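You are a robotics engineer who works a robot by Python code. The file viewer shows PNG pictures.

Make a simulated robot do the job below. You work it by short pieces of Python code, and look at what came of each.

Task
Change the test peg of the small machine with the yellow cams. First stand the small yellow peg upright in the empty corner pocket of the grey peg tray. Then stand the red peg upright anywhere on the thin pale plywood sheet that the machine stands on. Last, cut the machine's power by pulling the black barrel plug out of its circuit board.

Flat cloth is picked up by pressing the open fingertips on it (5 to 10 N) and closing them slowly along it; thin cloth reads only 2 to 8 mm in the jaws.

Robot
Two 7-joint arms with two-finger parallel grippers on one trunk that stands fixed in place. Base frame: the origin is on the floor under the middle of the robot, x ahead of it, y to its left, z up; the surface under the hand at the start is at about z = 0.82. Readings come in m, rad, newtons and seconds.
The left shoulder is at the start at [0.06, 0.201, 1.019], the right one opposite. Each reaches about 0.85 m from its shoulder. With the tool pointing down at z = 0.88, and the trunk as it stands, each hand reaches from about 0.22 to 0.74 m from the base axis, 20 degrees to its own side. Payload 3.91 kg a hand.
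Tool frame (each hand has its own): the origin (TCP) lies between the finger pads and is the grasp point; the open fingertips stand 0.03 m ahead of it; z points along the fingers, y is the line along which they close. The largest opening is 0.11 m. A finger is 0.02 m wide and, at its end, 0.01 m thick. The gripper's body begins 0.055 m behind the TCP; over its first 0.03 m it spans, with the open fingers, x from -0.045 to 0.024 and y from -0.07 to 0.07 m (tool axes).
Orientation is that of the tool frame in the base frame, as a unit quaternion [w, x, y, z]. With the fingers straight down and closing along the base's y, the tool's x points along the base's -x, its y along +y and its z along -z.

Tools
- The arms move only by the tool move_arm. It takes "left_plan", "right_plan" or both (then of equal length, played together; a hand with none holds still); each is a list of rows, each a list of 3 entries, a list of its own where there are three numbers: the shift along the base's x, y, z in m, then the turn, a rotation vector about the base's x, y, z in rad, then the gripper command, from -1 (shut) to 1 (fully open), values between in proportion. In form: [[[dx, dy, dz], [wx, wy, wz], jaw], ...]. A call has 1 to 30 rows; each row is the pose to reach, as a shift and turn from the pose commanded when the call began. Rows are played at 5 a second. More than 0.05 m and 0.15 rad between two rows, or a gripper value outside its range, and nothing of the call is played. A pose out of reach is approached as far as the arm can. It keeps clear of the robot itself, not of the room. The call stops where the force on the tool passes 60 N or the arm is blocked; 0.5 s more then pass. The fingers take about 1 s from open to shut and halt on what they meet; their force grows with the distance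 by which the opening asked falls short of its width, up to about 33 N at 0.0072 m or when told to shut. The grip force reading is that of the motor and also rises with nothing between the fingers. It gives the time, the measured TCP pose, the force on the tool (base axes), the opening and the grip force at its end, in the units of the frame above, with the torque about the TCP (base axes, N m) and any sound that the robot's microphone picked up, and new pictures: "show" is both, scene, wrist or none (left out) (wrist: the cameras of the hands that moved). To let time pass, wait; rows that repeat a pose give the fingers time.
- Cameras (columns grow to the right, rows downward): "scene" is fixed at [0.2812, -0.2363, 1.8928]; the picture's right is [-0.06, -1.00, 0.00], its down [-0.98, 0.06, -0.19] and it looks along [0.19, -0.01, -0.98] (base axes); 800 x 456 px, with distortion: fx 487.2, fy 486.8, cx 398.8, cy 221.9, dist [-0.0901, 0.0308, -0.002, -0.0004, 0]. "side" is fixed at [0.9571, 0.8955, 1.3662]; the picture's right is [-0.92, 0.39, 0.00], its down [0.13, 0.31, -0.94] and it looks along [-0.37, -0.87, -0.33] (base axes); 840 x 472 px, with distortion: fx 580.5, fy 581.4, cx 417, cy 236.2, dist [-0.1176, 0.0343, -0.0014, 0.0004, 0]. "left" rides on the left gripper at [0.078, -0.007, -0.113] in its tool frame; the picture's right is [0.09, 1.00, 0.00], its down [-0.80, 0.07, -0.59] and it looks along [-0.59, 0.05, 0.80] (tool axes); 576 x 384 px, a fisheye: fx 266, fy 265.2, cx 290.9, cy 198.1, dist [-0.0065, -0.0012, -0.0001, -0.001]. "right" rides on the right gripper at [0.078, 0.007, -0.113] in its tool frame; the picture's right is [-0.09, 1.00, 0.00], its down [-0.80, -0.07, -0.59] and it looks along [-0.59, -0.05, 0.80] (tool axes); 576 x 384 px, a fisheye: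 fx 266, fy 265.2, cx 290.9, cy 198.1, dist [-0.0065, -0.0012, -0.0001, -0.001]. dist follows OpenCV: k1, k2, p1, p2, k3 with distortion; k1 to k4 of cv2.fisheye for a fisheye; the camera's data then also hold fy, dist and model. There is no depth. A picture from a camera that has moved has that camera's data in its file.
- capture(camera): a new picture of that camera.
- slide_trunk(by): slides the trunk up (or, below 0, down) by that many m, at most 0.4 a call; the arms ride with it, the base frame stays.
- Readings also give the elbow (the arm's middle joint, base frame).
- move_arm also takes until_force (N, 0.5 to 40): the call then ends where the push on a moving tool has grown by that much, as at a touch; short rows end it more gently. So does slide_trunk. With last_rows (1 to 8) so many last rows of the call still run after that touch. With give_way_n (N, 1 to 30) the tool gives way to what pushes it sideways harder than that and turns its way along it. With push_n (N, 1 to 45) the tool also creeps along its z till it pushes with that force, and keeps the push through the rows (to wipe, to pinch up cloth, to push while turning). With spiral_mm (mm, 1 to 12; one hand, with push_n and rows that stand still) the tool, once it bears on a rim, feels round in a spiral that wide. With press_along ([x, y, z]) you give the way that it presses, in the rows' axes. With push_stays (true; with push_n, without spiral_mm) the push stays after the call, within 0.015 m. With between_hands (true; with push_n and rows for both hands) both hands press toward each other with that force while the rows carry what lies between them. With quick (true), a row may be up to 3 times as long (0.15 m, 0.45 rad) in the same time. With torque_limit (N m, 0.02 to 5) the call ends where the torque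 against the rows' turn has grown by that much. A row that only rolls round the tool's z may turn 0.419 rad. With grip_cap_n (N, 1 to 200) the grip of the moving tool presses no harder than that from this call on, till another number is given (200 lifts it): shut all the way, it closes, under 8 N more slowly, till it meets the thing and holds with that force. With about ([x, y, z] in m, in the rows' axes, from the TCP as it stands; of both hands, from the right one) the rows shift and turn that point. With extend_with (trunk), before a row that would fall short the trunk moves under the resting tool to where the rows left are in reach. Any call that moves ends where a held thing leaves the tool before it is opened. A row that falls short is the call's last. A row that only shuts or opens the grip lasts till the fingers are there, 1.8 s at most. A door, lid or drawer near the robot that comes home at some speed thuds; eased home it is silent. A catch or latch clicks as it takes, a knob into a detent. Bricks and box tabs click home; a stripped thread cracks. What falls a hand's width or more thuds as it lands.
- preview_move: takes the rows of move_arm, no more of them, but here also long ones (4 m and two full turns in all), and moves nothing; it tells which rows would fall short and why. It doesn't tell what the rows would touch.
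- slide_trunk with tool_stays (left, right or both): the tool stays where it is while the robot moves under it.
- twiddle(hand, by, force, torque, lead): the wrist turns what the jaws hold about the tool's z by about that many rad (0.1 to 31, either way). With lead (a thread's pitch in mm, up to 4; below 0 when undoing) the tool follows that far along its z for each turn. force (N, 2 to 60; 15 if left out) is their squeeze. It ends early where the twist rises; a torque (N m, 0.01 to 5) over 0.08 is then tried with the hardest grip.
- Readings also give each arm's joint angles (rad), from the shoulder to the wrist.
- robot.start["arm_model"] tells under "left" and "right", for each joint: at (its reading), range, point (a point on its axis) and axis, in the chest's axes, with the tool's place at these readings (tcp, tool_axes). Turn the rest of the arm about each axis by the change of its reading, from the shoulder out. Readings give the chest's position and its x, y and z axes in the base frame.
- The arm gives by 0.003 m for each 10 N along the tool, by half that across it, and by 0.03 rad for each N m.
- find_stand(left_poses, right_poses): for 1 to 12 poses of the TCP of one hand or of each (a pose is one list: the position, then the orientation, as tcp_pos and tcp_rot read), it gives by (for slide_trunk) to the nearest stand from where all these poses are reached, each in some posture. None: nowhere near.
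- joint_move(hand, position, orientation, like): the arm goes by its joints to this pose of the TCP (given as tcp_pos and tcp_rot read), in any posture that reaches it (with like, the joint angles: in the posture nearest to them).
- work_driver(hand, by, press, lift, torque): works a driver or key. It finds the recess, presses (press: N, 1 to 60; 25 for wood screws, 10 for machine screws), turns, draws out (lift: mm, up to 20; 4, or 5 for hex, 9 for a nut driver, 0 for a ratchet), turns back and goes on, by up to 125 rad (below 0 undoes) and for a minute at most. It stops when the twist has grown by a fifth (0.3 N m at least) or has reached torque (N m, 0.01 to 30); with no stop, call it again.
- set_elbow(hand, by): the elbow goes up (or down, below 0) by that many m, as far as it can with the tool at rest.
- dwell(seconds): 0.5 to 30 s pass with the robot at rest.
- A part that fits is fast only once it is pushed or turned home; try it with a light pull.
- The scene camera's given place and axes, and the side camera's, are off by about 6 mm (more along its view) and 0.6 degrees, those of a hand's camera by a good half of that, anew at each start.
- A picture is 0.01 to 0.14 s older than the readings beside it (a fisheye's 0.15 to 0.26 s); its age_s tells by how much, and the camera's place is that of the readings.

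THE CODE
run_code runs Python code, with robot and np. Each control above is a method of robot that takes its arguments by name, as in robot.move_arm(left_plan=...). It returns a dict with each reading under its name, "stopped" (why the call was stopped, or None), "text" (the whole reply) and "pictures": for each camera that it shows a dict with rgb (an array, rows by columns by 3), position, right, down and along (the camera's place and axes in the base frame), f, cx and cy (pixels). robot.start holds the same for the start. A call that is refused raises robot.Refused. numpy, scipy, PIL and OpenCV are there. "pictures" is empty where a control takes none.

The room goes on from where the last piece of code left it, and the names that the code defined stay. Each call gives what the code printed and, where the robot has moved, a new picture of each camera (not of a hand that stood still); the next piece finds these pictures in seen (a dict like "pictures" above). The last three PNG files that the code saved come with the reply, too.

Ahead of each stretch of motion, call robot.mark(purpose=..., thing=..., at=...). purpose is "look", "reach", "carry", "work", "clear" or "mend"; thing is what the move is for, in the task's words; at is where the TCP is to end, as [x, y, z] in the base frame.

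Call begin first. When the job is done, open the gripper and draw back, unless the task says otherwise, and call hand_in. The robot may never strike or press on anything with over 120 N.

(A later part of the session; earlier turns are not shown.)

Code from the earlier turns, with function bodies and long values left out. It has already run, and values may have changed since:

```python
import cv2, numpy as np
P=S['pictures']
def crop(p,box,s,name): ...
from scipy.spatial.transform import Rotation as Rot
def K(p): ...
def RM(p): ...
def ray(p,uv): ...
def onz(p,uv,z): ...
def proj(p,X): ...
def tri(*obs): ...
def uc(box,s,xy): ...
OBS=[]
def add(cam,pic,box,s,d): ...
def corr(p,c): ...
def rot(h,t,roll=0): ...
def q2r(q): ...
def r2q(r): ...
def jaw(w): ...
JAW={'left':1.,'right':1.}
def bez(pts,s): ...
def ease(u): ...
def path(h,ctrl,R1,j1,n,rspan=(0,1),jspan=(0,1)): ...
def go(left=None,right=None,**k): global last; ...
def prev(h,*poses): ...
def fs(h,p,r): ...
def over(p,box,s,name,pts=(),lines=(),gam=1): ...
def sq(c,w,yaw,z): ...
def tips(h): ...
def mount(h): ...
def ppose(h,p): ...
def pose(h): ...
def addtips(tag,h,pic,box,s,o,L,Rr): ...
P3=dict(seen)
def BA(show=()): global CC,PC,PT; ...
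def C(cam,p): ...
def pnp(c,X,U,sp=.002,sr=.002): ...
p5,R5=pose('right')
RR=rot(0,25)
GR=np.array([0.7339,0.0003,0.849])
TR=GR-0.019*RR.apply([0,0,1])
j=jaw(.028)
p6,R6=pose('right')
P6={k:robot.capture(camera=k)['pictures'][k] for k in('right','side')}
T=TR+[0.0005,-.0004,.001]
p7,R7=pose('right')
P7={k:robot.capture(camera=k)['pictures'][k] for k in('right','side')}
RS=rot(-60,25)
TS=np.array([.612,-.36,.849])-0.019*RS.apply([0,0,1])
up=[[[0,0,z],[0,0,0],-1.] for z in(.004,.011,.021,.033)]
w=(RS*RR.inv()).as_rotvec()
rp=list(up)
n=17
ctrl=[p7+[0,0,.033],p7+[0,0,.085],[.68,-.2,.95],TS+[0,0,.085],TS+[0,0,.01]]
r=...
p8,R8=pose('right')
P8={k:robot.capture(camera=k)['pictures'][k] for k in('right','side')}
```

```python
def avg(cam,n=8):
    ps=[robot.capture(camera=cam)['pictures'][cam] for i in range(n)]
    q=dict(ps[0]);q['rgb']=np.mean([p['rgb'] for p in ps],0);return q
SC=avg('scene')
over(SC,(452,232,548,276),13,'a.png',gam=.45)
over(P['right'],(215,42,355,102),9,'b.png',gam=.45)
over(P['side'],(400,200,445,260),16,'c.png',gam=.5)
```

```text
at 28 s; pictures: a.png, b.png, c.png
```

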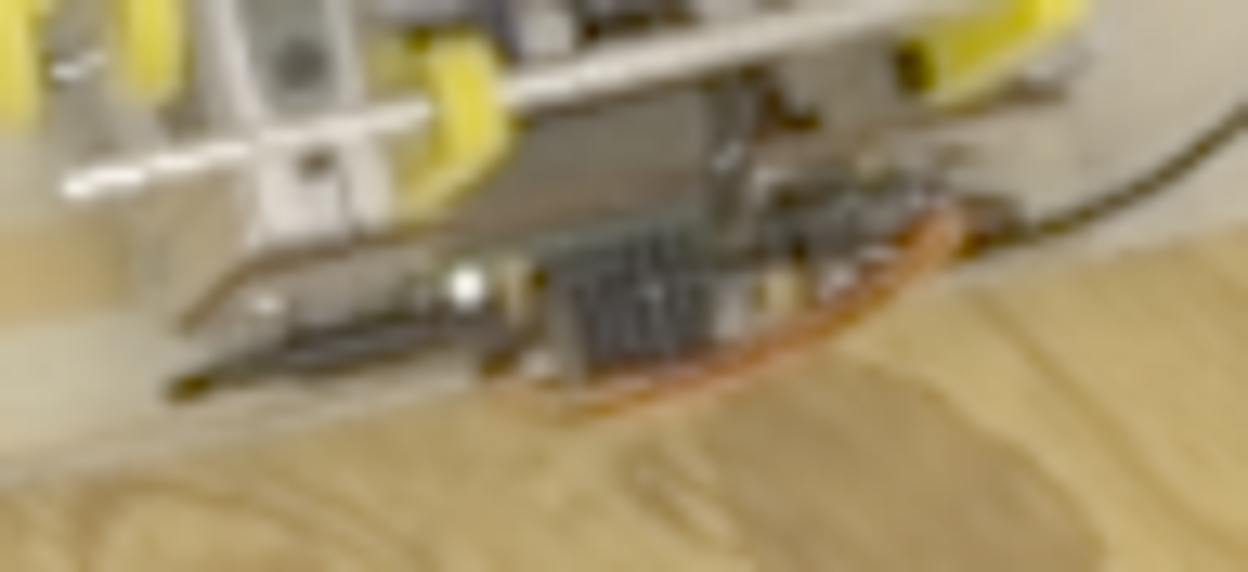

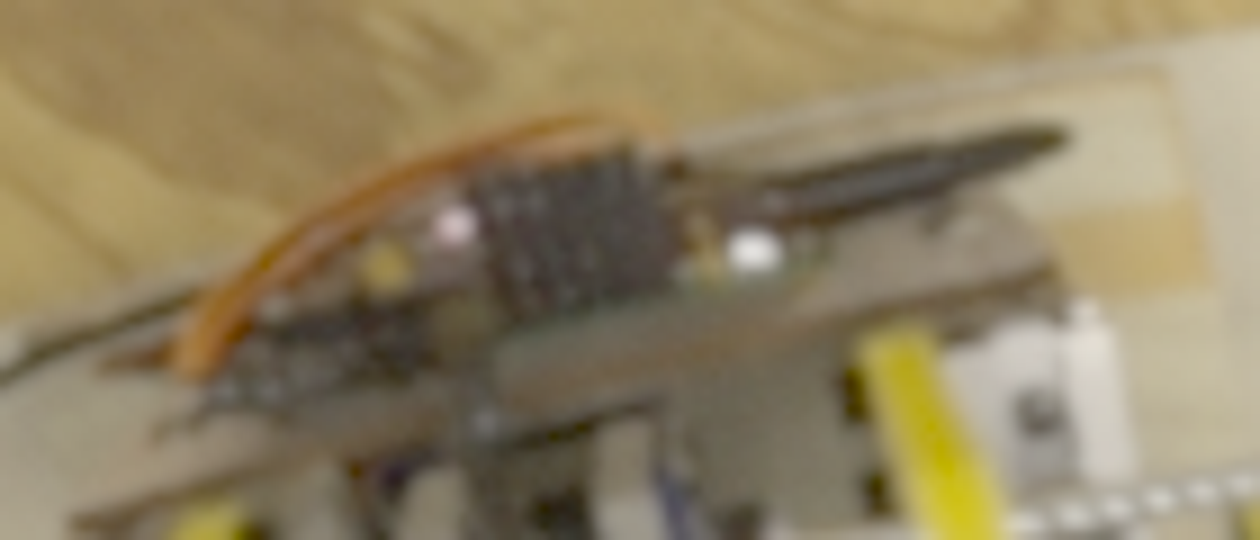

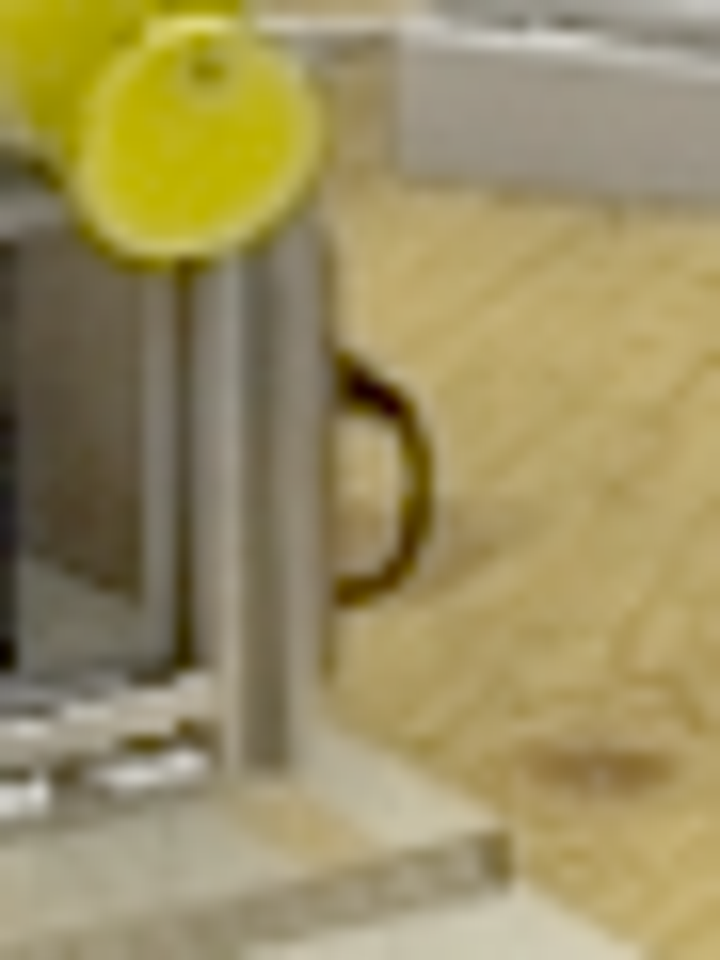

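```python
over(P['left'],(10,55,75,100),16,'a.png',gam=.45)
over(P3['right'],(0,190,70,290),11,'b.png',gam=.45)
```

```text
at 28 s; pictures: a.png, b.png
```

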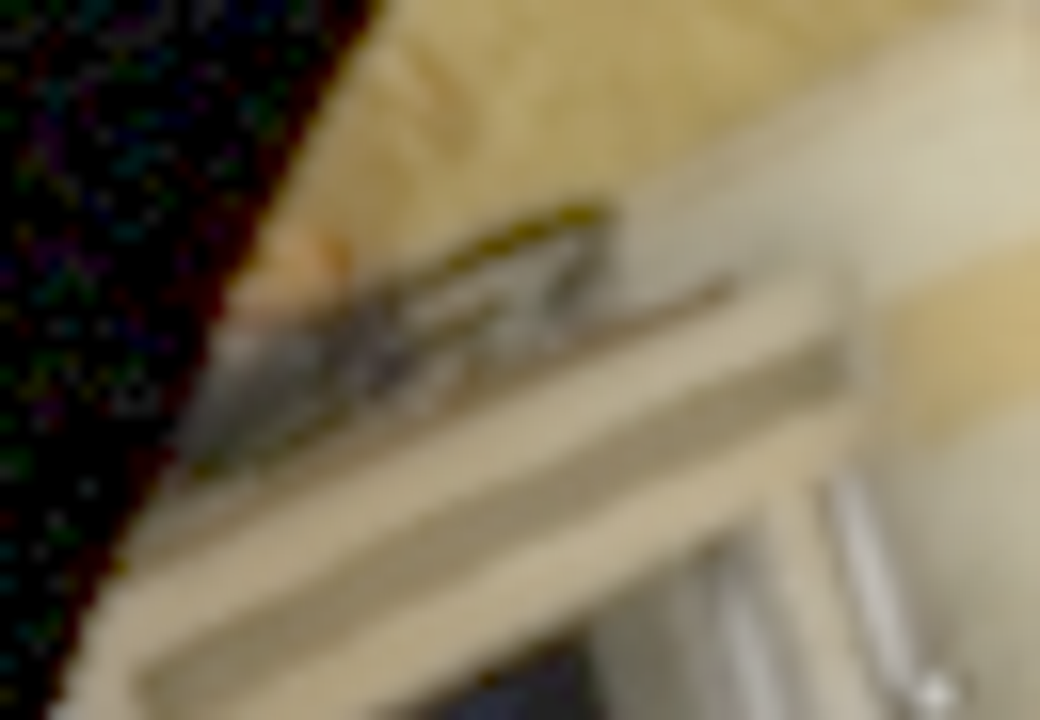

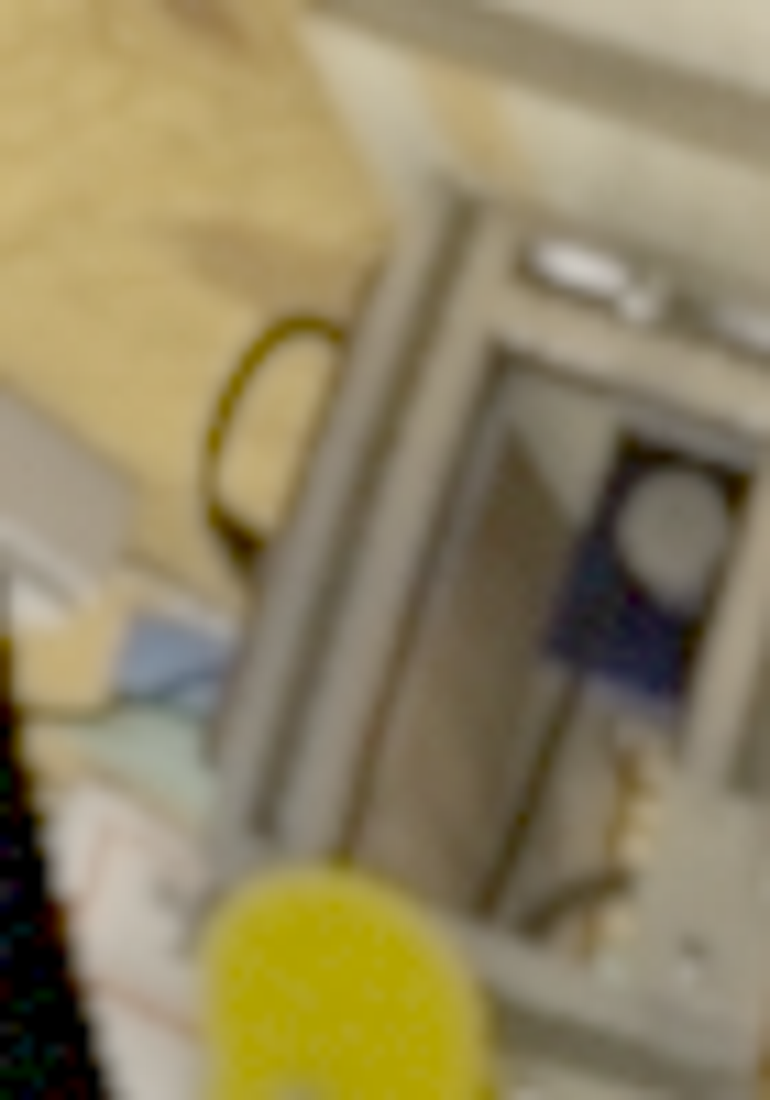

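```python
sc=C('scene',P['scene']);sd=C('side',P['side']);rr=C('right',P['right']);ll=C('left',P['left']);r3=C('right',P3['right'])
bb=PT['rodL']-PT['rodR'];bb[2]=0;bb/=np.linalg.norm(bb);aa=np.cross(bb,[0,0,1]);MY=np.degrees(np.arctan2(aa[1],aa[0]));print(aa,bb,MY)
O=PT['mbNL']*[1,1,0]
M=lambda X:np.round([(X-O)@aa*1e3,(X-O)@bb*1e3,X[2]*1e3],1)
W=lambda a,b,z:O+aa*a/1e3+bb*b/1e3+[0,0,z/1e3]
for k in('mbFL','mbFR','rodL','rodR','C','D'):print(k,M(PT[k]))
A=lambda xy:(sc,uc((452,232),13,xy));B=lambda xy:(rr,uc((215,42),9,xy));Cc=lambda xy:(sd,uc((400,200),16,xy));D=lambda xy:(r3,uc((0,190),11,xy));E=lambda xy:(ll,uc((10,55),16,xy))
for n,o in dict(loop=[A((172,394)),B((1062,133)),Cc((422,490))],tail=[Cc((392,402)),D((222,515))],led=[A((466,286)),B((753,249))],bodyend=[A((285,358)),B((930,168))],
   plateTL=[A((250,268)),B((1055,272)),Cc((328,228))],plateBL=[A((180,330)),Cc((328,680)),E((735,288))],hsTL=[A((585,372)),B((635,150))],hsTR=[A((712,352)),B((470,185))]).items():
    X,e=tri(*o);print(n,X,M(X),e)
for z in(.88,.89,.9):
    print(z,[M(onz(*o,z)) for o in(A((285,358)),B((930,168)),A((420,336)),B((790,200)))])
```

```text
[ 0.9879  0.155  -0.    ] [-0.155   0.9879  0.    ] 8.918039337826203
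mbFL [118.4   1.8 833.8]
mbFR [ 112.6 -196.2  833.8]
rodL [ 23.6   1.2 999.2]
rodR [  23.6 -191.9  999.2]
C [ -3.1  43.4 822.7]
D [  -5.4 -250.   822.7]
loop [ 0.3805 -0.3895  0.8839] [  0.5 -25.4 883.9] [array([ 0.2, -0.1]), array([ 0.4, -0.3]), array([-0.1,  0.1])]
tail [ 0.3732 -0.423   0.8862] [-11.9 -57.4 886.2] [array([-0.9,  0.5]), array([-1.3,  0.2])]
led [ 0.3932 -0.4348  0.9   ] [  5.9 -72.1 900. ] [array([ 0., -0.]), array([ 0., -0.])]
bodyend [ 0.3857 -0.4085  0.8793] [  2.7 -44.9 879.3] [array([-0. , -0.1]), array([ 0. , -0.1])]
plateTL [ 0.3943 -0.3969  0.9271] [ 12.9 -34.9 927.1] [array([0.4, 0.2]), array([ 0.8, -0.1]), array([-0.2,  0.1])]
plateBL [ 0.3941 -0.3959  0.8517] [ 12.9 -33.8 851.7] [array([-0. ,  0.1]), array([-0.2, -0.1]), array([ 0.1, -0.2])]
hsTL [ 0.3763 -0.4486  0.9179] [-12.9 -83.2 917.9] [array([0. , 0.1]), array([0. , 0.2])]
hsTR [ 0.3791 -0.4704  0.9113] [ -13.5 -105.1  911.3] [array([0., 0.]), array([0., 0.])]
0.88 [array([  2.5, -44.8, 880. ]), array([  2.7, -45. , 880. ]), array([  1.3, -67.1, 880. ]), array([  3.1, -65.4, 880. ])]
0.89 [array([  1.7, -42.9, 890. ]), array([  1.4, -45.7, 890. ]), array([  0.5, -65. , 890. ]), array([  1.7, -65.5, 890. ])]
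0.9 [array([  0.9, -41.1, 900. ]), array([  0.1, -46.4, 900. ]), array([ -0.3, -63. , 900. ]), array([  0.4, -65.6, 900. ])]
at 28 s; pictures: none, as the robot has not moved
```

```python
import itertools
def grid(x,y,z,n=5): return np.array(list(itertools.product(np.linspace(*x,n),np.linspace(*y,n),np.linspace(*z,n))))
HAND=np.vstack([grid((-.012,.012),(-.035,.035),(-.055,.03)),grid((-.045,.03),(-.072,.072),(-.12,-.055),7),grid((.05,.105),(-.02,.03),(-.15,-.095)),grid((-.045,.045),(-.045,.045),(-.25,-.12))])
def clear(p,R):
    X=p+R.apply(HAND);m=np.stack([(X-O)@aa,(X-O)@bb,X[:,2]],1)
    d=np.linalg.norm(np.maximum(0,np.maximum(np.array([-.018,-.215,0])-m,m-[.127,.022,1.01])),axis=1)
    return d.min(),X[:,2].min()-.82
PL=W(2,-55,892)
RG=rot(MY,78,90);zt=RG.apply([0,0,1]);print(RG.as_matrix())
TG=PL-.0265*zt;preG=TG-.05*zt;print(TG,preG)
rp=path('right',[p8+[0,0,.15],[.60,-.31,1.16],[.30,-.37,1.19],[.26,-.435,1.03],preG],RG,jaw(.028),26,rspan=(.15,.95))
p0,r0=pose('right')
for x in rp: print(p0+x[0],np.round(clear(p0+x[0],Rot.from_rotvec(x[1])*r0),3))
print(robot.preview_move(right_plan=rp+[[(TG-p0).tolist(),rp[-1][1],0],[(TG+bb*.03-p0).tolist(),rp[-1][1],0]])['text'])
```

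```text
[[-0.155   0.2054  0.9663]
 [ 0.9879  0.0322  0.1516]
 [-0.      0.9781 -0.2079]]
[ 0.361  -0.4225  0.8975] [ 0.3127 -0.4301  0.9079]
[ 0.6055 -0.3521  0.8817] [0.006 0.029]
[ 0.6052 -0.3515  0.9006] [0.006 0.048]
[ 0.6041 -0.3504  0.922 ] [0.006 0.07 ]
[ 0.6018 -0.349   0.9452] [0.008 0.093]
[ 0.5974 -0.3473  0.9697] [0.007 0.116]
[ 0.5904 -0.3457  0.9946] [0.015 0.139]
[ 0.5801 -0.3444  1.0191] [0.036 0.162]
[ 0.566  -0.3439  1.0423] [0.034 0.183]
[ 0.548  -0.3443  1.0632] [0.026 0.203]
[ 0.5263 -0.3461  1.0811] [0.029 0.219]
[ 0.5013 -0.3493  1.0951] [0.041 0.231]
[ 0.4739 -0.3539  1.1047] [0.05 0.24]
[ 0.4452 -0.36    1.1094] [0.053 0.243]
[ 0.4164 -0.3672  1.1091] [0.052 0.242]
[ 0.3887 -0.3754  1.1037] [0.046 0.236]
[ 0.3635 -0.3841  1.0936] [0.036 0.226]
[ 0.3417 -0.3929  1.0794] [0.028 0.212]
[ 0.324  -0.4013  1.0618] [0.03  0.195]
[ 0.3107 -0.4091  1.0416] [0.032 0.175]
[ 0.302  -0.4158  1.02  ] [0.031 0.155]
[ 0.2976 -0.4213  0.9978] [0.029 0.129]
[ 0.2967 -0.4255  0.9761] [0.03  0.103]
[ 0.2986 -0.4282  0.9556] [0.03 0.08]
[ 0.3025 -0.4298  0.9371] [0.028 0.059]
[ 0.3075 -0.4303  0.9211] [0.023 0.042]
[ 0.3127 -0.4301  0.9079] [0.018 0.029]
every row is in reach
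at 28 s; pictures: scene, side
```

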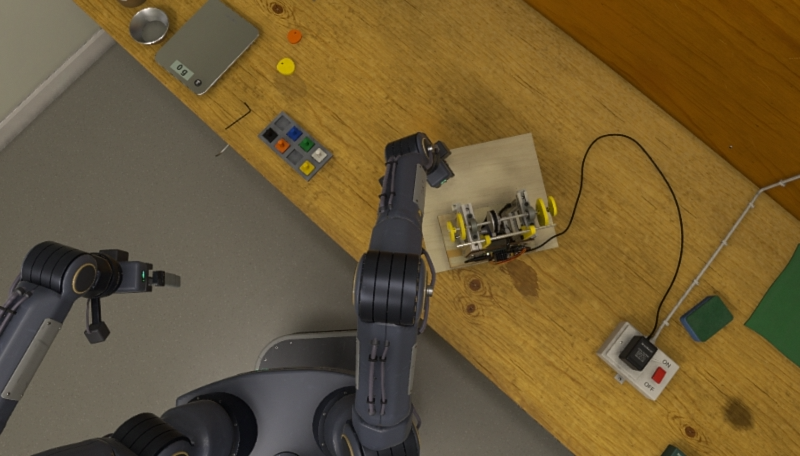

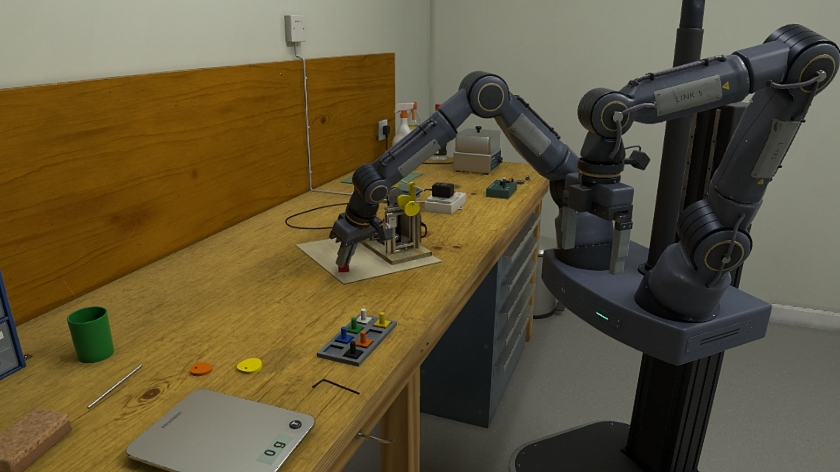

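```python
robot.mark(purpose='clear',thing='red peg',at=p8.tolist())
j=jaw(.03)
r=robot.move_arm(right_plan=[[[0,0,0],[0,0,0],j]]);JAW['right']=j;print(r['right_opening'],r['stopped'])
pre1=preG+[0,0,.025]-.005*aa
rp=path('right',[p8+[0.003,0.003,.15],[.62,-.30,1.17],[.30,-.37,1.19],[.265,-.435,1.04],pre1],RG,None,24,rspan=(.2,.97))
p0,r0=pose('right')
print([round(clear(p0+x[0],Rot.from_rotvec(x[1])*r0)[0],3) for x in rp])
t=robot.preview_move(right_plan=rp)['text'];print(t)
if t.startswith('every'):
    robot.mark(purpose='reach',thing='black barrel plug',at=TG.tolist())
    r=go(right=rp)
```

```text
0.0296 None
[np.float64(0.008), np.float64(0.008), np.float64(0.01), np.float64(0.012), np.float64(0.014), np.float64(0.033), np.float64(0.045), np.float64(0.036), np.float64(0.034), np.float64(0.046), np.float64(0.055), np.float64(0.06), np.float64(0.059), np.float64(0.052), np.float64(0.041), np.float64(0.034), np.float64(0.035), np.float64(0.036), np.float64(0.035), np.float64(0.032), np.float64(0.031), np.float64(0.03), np.float64(0.027), np.float64(0.023)]
every row is in reach
time: 35.1
left_tcp_pos: [0.3582, 0.2098, 1.0506]
left_tcp_rot: [-0.001, 0.0, 1.0, 0.0]
left_ft_force: [0.0, 0.3, -0.3]
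left_ft_torque: [-0.01, -0.03, 0.02]
left_opening: 0.1102
left_finger_force: 0.1
left_joint angles: [-0.436, 0.047, -0.208, 1.892, -0.344, 1.304, 0.337]
left_elbow: [0.0732, 0.3112, 1.3394]
right_tcp_pos: [0.3095, -0.4317, 0.9328]
right_tcp_rot: [0.407, 0.507, 0.591, 0.477]
right_ft_force: [0.3, 0.1, -1.2]
right_ft_torque: [0.03, 0.0, 0.0]
right_opening: 0.0296
right_finger_force: 0.1
right_joint angles: [-0.689, -1.395, -1.461, 2.293, -0.585, 0.311, 0.4]
right_elbow: [-0.1959, -0.4223, 1.0018]
right joints allow a turn about the tool's z of: [4.189, -3.491]
trunk travel left (down, up): [-0.463, 0.127]
chest position: [0.0002, -0.0008, 1.0196]
chest axes: [[1.0, 0.0, -0.0003], [0.0, 1.0, 0.0006], [0.0003, -0.0006, 1.0]]
at 35 s; pictures: scene, right, side
```

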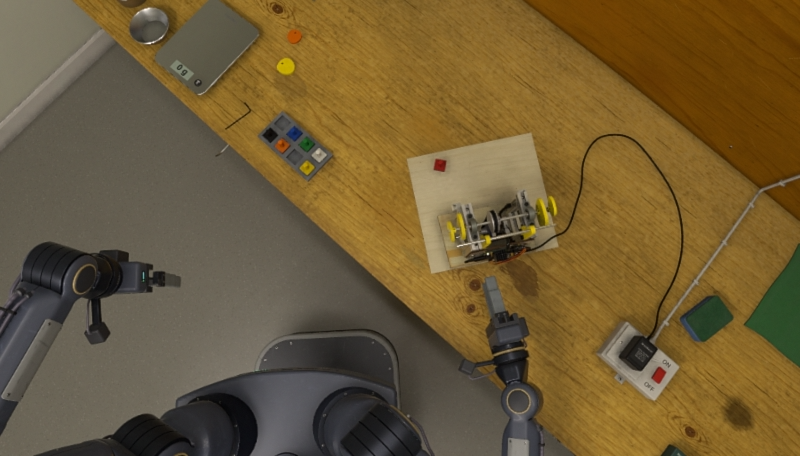

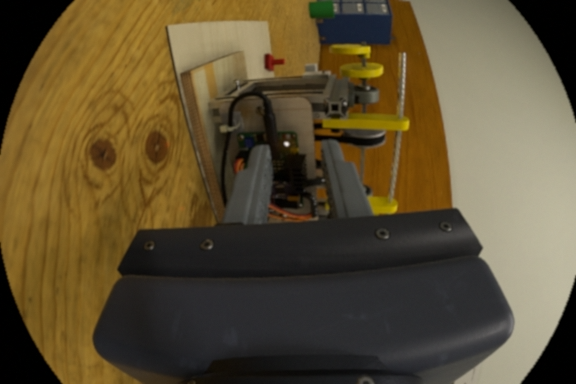

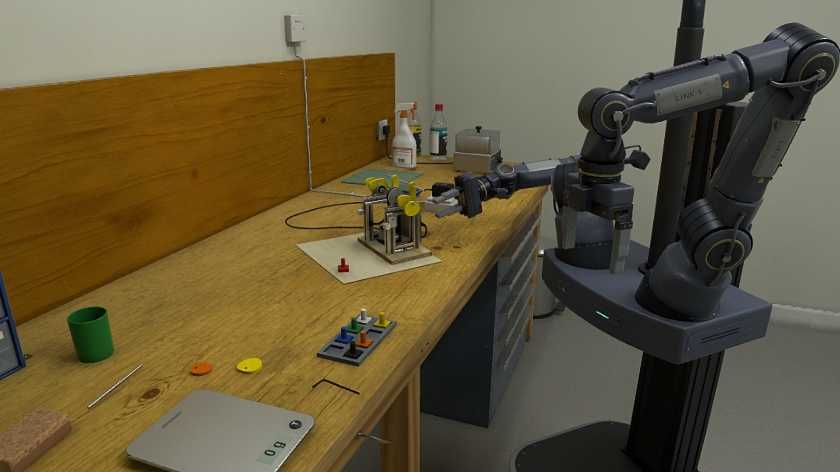

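```python
P9={k:avg(k) for k in('right','side','scene')};p9,R9=pose('right')
c=C('right',P9['right'])
over(c,(205,75,335,200),9,'a.png',gam=.45)
over(c,(160,10,420,230),5,'b.png',[PT[k] for k in('C','A','mbNL','mbFL','rodL')]+[W(2,-45,892),W(2,-66,892),W(5.9,-72.1,900)],gam=.6)
```

```text
at 35 s; pictures: a.png, b.png
```

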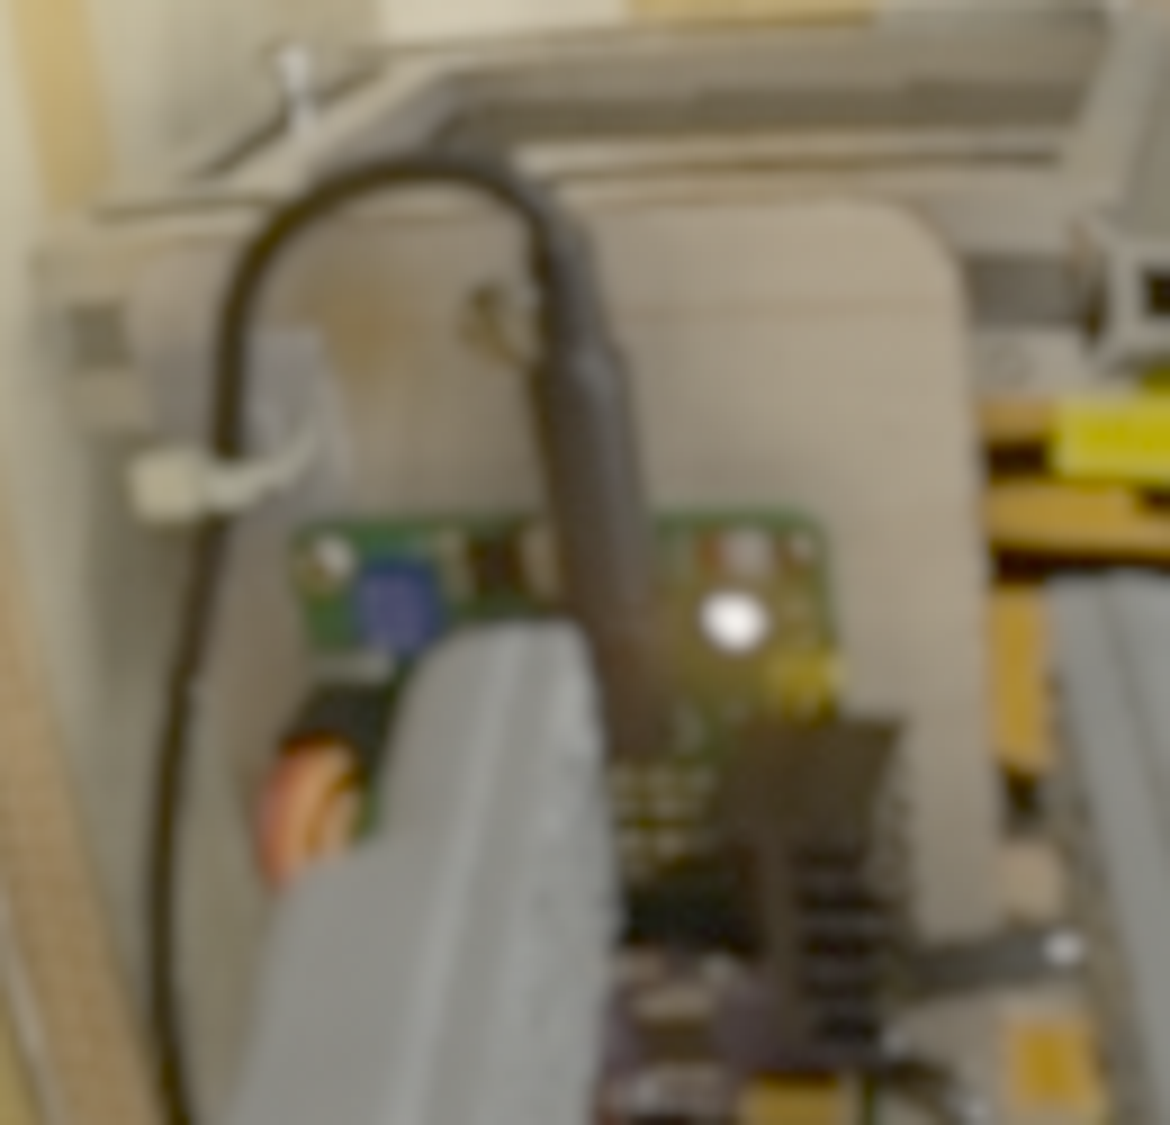

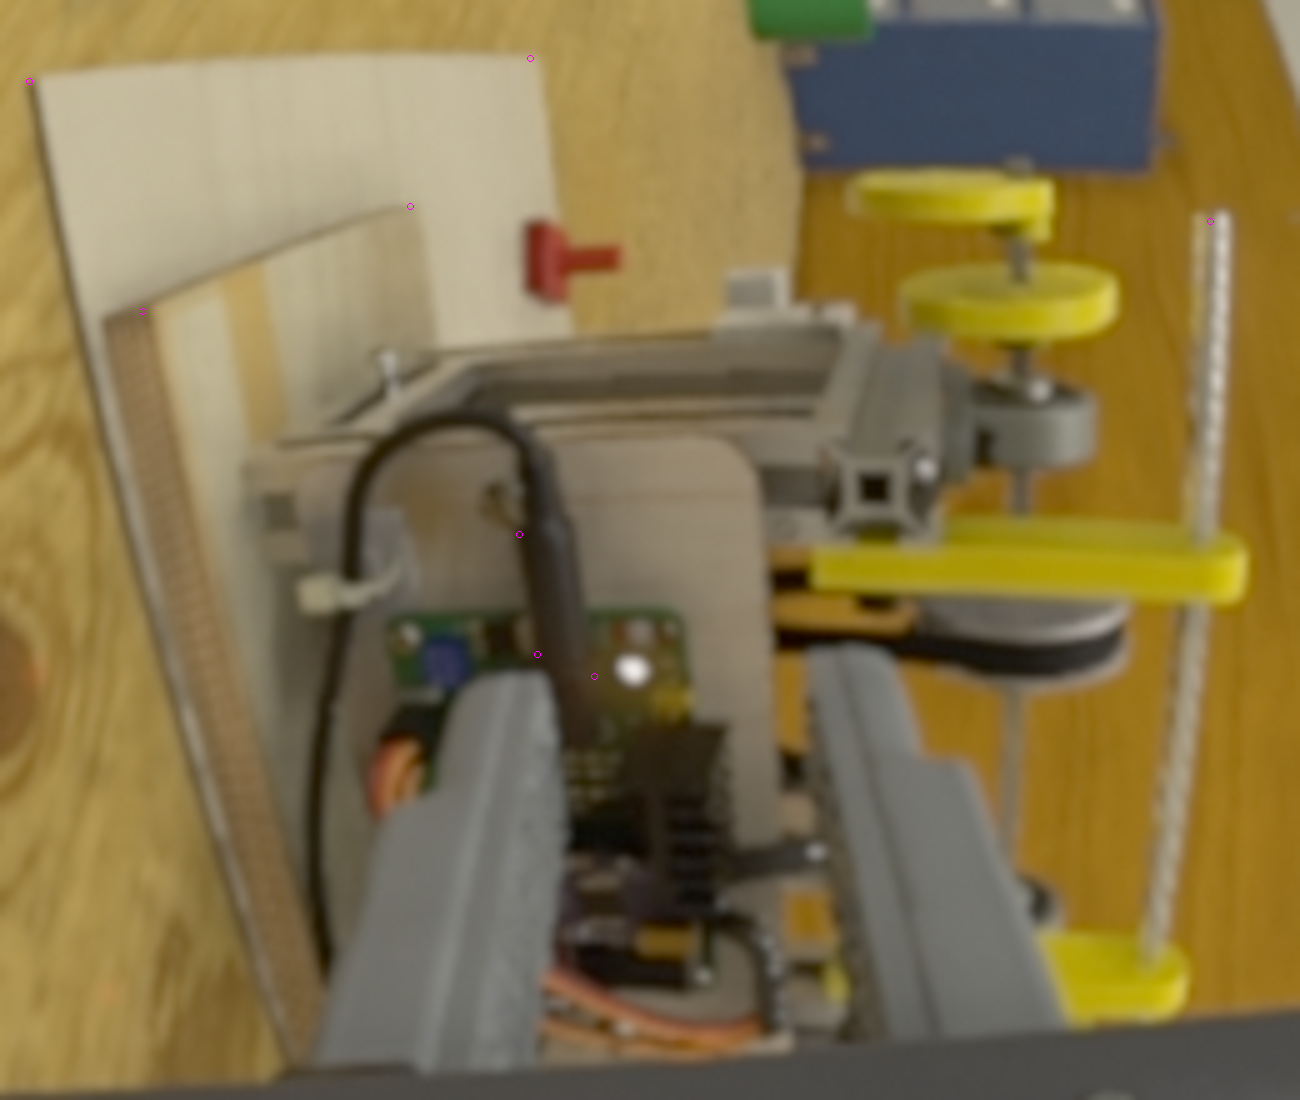

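```python
add('right',P9['right'],(160,10),5,dict(C=(35,77),A=(540,55),mbNL=(147,305),mbFL=(418,203),rodL=(1213,213)))
add('right',P9['right'],(205,75),9,dict(led=(734,622),bodyend=(578,358),loop=(420,170),hsTL=(893,845),screw=(505,322)))
add('scene',P['scene'],(452,232),13,dict(led=(466,286),bodyend=(275,359),loop=(178,393),screw=(265,303)))
add('right',P['right'],(215,42),9,dict(led=(753,249),bodyend=(940,167),loop=(1055,134)))
OBS[:]=[o for o in OBS if o[2]!='hsTL']
BA('C A mbNL mbFL rodL led bodyend loop screw'.split())
for k in 'C D mbNL rodL rodR led bodyend loop screw'.split(): print(k,M(PT[k]))
c=C('right',P9['right'])
def ona(p,uv,a):
    d=ray(p,uv);o=p['position'];return o+d*(a/1e3-(o-O)@aa)/(d@aa)
for n,xy,a in[('tail',(556,228),1.5),('body0',(578,358),1.5),('bodyL',(537,420),1.5),('bodyR',(637,420),1.5),('body1',(610,615),1.5),('boardTL',(822,510),8),('boardBL',(293,522),8),('plateT',(975,400),12),('plateL',(700,205),12),('tie',(222,485),0)]:
    print(n,M(ona(c,uc((205,75),9,xy),a)))
print('tcp',M(p9),(R9*RG.inv()).as_rotvec())
sc=C('scene',P9['scene'])
over(sc,(455,235,525,315),14,'a.png',[PT['bodyend']],tips('right')+[[W(1.5,-20,896),W(1.5,-80,896)]],gam=.5)
over(C('side',P9['side']),(400,165,500,255),11,'b.png',[PT['bodyend']],tips('right'),gam=.6)
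```

```text
scene [ 0.0021  0.0033 -0.0009  0.      0.0075 -0.0017]
side [ 0.0031  0.0005  0.0028 -0.0019  0.0033 -0.004 ]
left [-0.0014 -0.0002  0.0022 -0.0014 -0.0034  0.002 ]
right [-0.0022  0.0034  0.0006 -0.0001 -0.0043  0.0011]
  pic [-0.0001 -0.0003  0.0001  0.0007  0.0004 -0.0001]
  pic [-0.0001 -0.      0.0001 -0.0002 -0.0005  0.0003]
  pic [-0.0001 -0.0004  0.0001  0.0004 -0.0001 -0.    ]
  pic [ 0.0003  0.0005 -0.0004 -0.0007  0.0005  0.0011]
  pic [-0.0003  0.0004  0.0002 -0.0005 -0.0015 -0.0007]
C [ 0.3665 -0.3225  0.8228] [('scene', [-0.3, 0.0]), ('side', [0.2, -0.1]), ('right', [-0.3, -0.2]), ('left', [-0.1, 0.2]), ('right', [0.1, -0.1])]
A [ 0.632  -0.2843  0.8229] [('scene', [-0.2, -0.1]), ('side', [0.1, -0.3]), ('right', [-0.1, -0.0]), ('left', [0.0, 0.2]), ('right', [-0.5, 0.1])]
mbNL [ 0.3763 -0.3646  0.8337] [('scene', [0.2, 0.2]), ('side', [-0.1, -0.1]), ('right', [0.0, 0.0]), ('left', [0.2, -0.1]), ('right', [0.2, 0.0])]
mbFL [ 0.4931 -0.3449  0.8338] [('scene', [0.0, 0.0]), ('side', [-0.2, -0.3]), ('left', [0.1, -0.0]), ('right', [-0.2, -0.0])]
rodL [ 0.3996 -0.3594  0.9987] [('scene', [-0.6, 0.1]), ('side', [1.7, 0.1]), ('right', [-0.3, 0.3]), ('right', [0.1, 0.0])]
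led [ 0.3926 -0.4346  0.9057] [('right', [-0.0, -0.0]), ('scene', [0.2, 0.1]), ('right', [0.1, 0.1])]
bodyend [ 0.384  -0.4079  0.8958] [('right', [-0.1, -0.0]), ('scene', [1.6, -0.1]), ('right', [0.4, -0.0])]
loop [ 0.3812 -0.3903  0.8841] [('right', [-0.0, 0.3]), ('scene', [-0.1, -0.2]), ('right', [0.4, -0.1])]
screw [ 0.3942 -0.4059  0.8857] [('right', [-0.0, -0.1]), ('scene', [0.3, 0.0])]
C [ -3.   43.  822.8]
D [  -5.3 -250.2  822.9]
mbNL [  0.2  -0.2 833.7]
rodL [ 24.    1.4 998.7]
rodR [  23.9 -192.1  998.7]
led [  5.4 -71.8 905.7]
bodyend [  1.1 -44.1 895.8]
loop [  1.  -26.3 884.1]
screw [ 11.4 -43.7 885.7]
tail [  1.5 -32.3 895.3]
body0 [  1.5 -44.2 895.7]
bodyL [  1.5 -49.9 891.1]
bodyR [  1.5 -50.2 900.3]
body1 [  1.5 -69.3 895.3]
boardTL [  8.  -61.7 914.3]
boardBL [  8.  -61.9 862.3]
plateT [ 12.  -52.6 928.2]
plateL [ 12.  -33.7 905.1]
tie [  0.  -54.4 859.9]
tcp [-76.5 -54.7 932.9] [ 0.0017  0.0042 -0.004 ]
at 35 s; pictures: a.png, b.png
```

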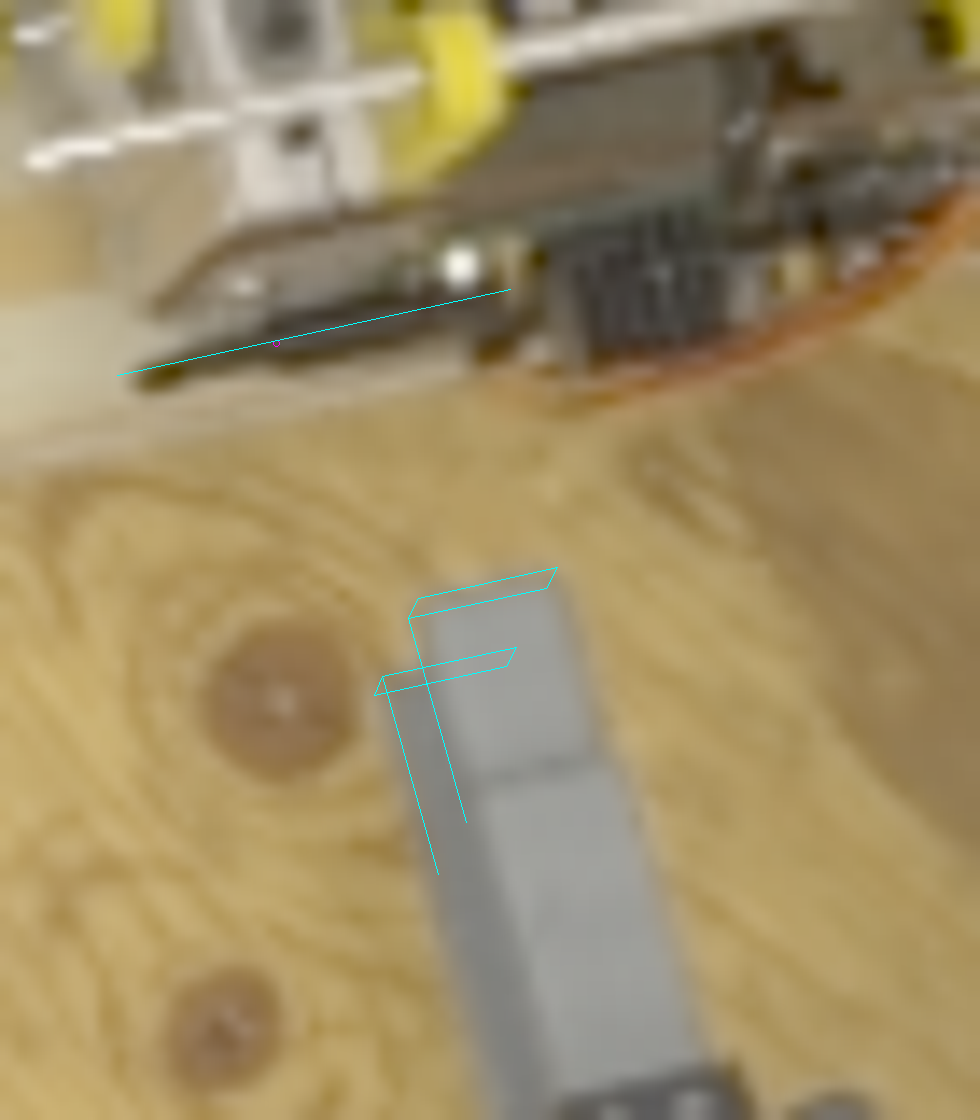

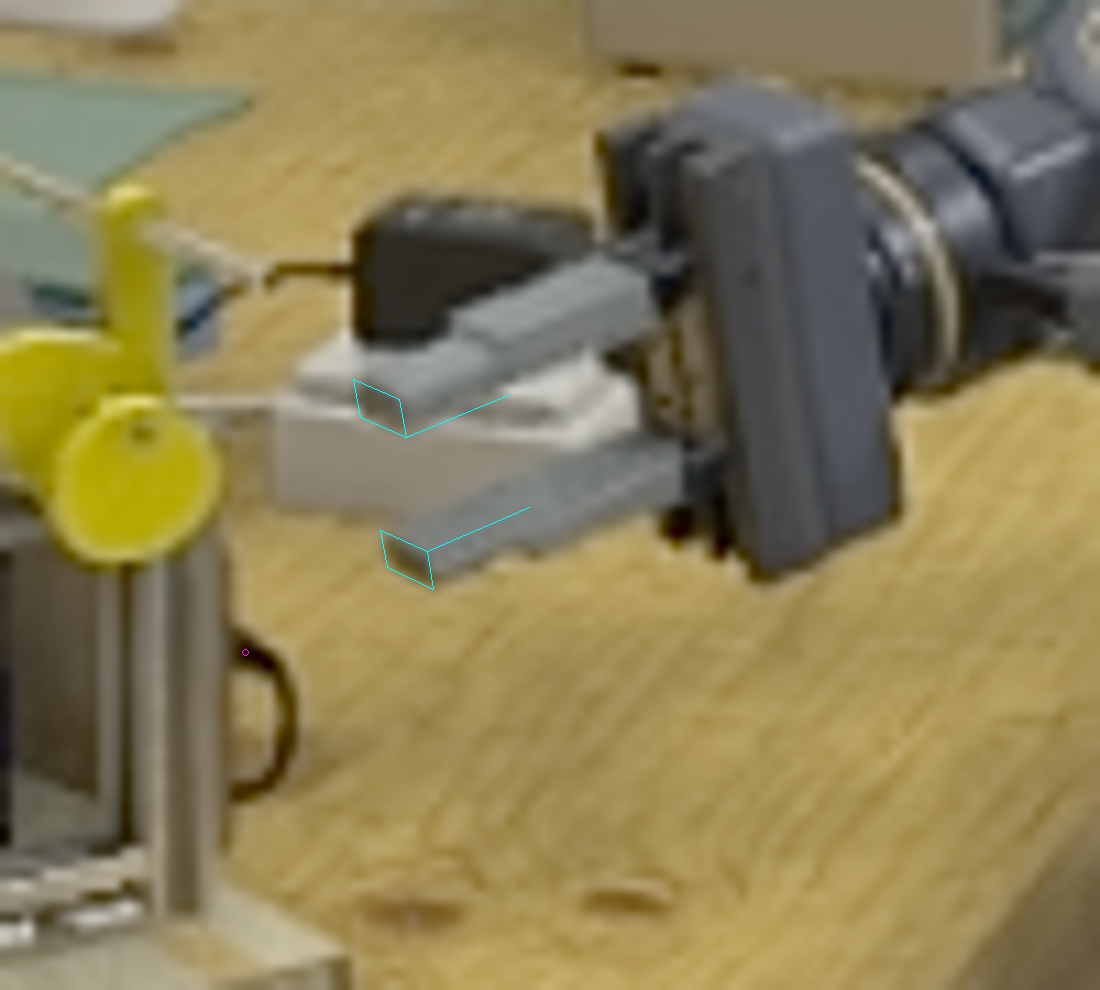

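```python
PL=W(1,-50,895.6)
RG=rot(MY,81,90);zt=RG.apply([0,0,1])
TG=PL-.0245*zt;T1=TG-.016*zt
rp=path('right',[T1-.02*zt,T1],RG,jaw(.021),6)
print(robot.preview_move(right_plan=rp)['text'])
robot.mark(purpose='reach',thing='black barrel plug',at=TG.tolist())
r=go(right=rp)
P10={k:avg(k) for k in('right','side','scene')};p10,R10=pose('right');print(M(p10),M(T1),M(np.array(r['right_tcp_pos'])))
AX=[[W(1,-32,895.6),W(1,-69,895.6)]]
over(C('right',P10['right']),(225,75,355,200),9,'a.png',[PT[k] for k in('led','bodyend','screw','loop')],tips('right')+AX,gam=.45)
over(C('scene',P10['scene']),(455,235,525,305),14,'b.png',[PT['bodyend']],tips('right')+AX,gam=.5)
over(C('side',P10['side']),(400,185,500,275),11,'c.png',[PT['bodyend']],tips('right'),gam=.6)
```

```text
every row is in reach
time: 36.7
left_tcp_pos: [0.3583, 0.2097, 1.0503]
left_tcp_rot: [-0.001, 0.0, 1.0, 0.0]
left_ft_force: [-0.4, 0.1, 0.7]
left_ft_torque: [0.01, 0.03, 0.0]
left_opening: 0.1102
left_finger_force: 0.1
left_joint angles: [-0.438, 0.045, -0.208, 1.888, -0.344, 1.307, 0.337]
left_elbow: [0.0735, 0.3097, 1.3402]
right_tcp_pos: [0.3467, -0.4194, 0.8995]
right_tcp_rot: [0.422, 0.494, 0.578, 0.494]
right_ft_force: [0.4, 0.3, 0.3]
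right_ft_torque: [0.04, -0.01, -0.02]
right_opening: 0.021
right_finger_force: 0.1
right_joint angles: [-0.84, -1.459, -1.616, 2.265, -0.559, 0.162, 0.241]
right_elbow: [-0.1658, -0.4489, 0.9696]
right joints allow a turn about the tool's z of: [4.538, -3.316]
trunk travel left (down, up): [-0.463, 0.127]
chest position: [0.0005, -0.001, 1.0177]
chest axes: [[1.0, 0.0, -0.0004], [0.0, 1.0, 0.0007], [0.0004, -0.0007, 1.0]]
[-39.4 -49.6 901.5] [-39.  -50.  901.9] [-37.6 -49.7 899.5]
at 37 s; pictures: scene, right, side, a.png, b.png, c.png
```

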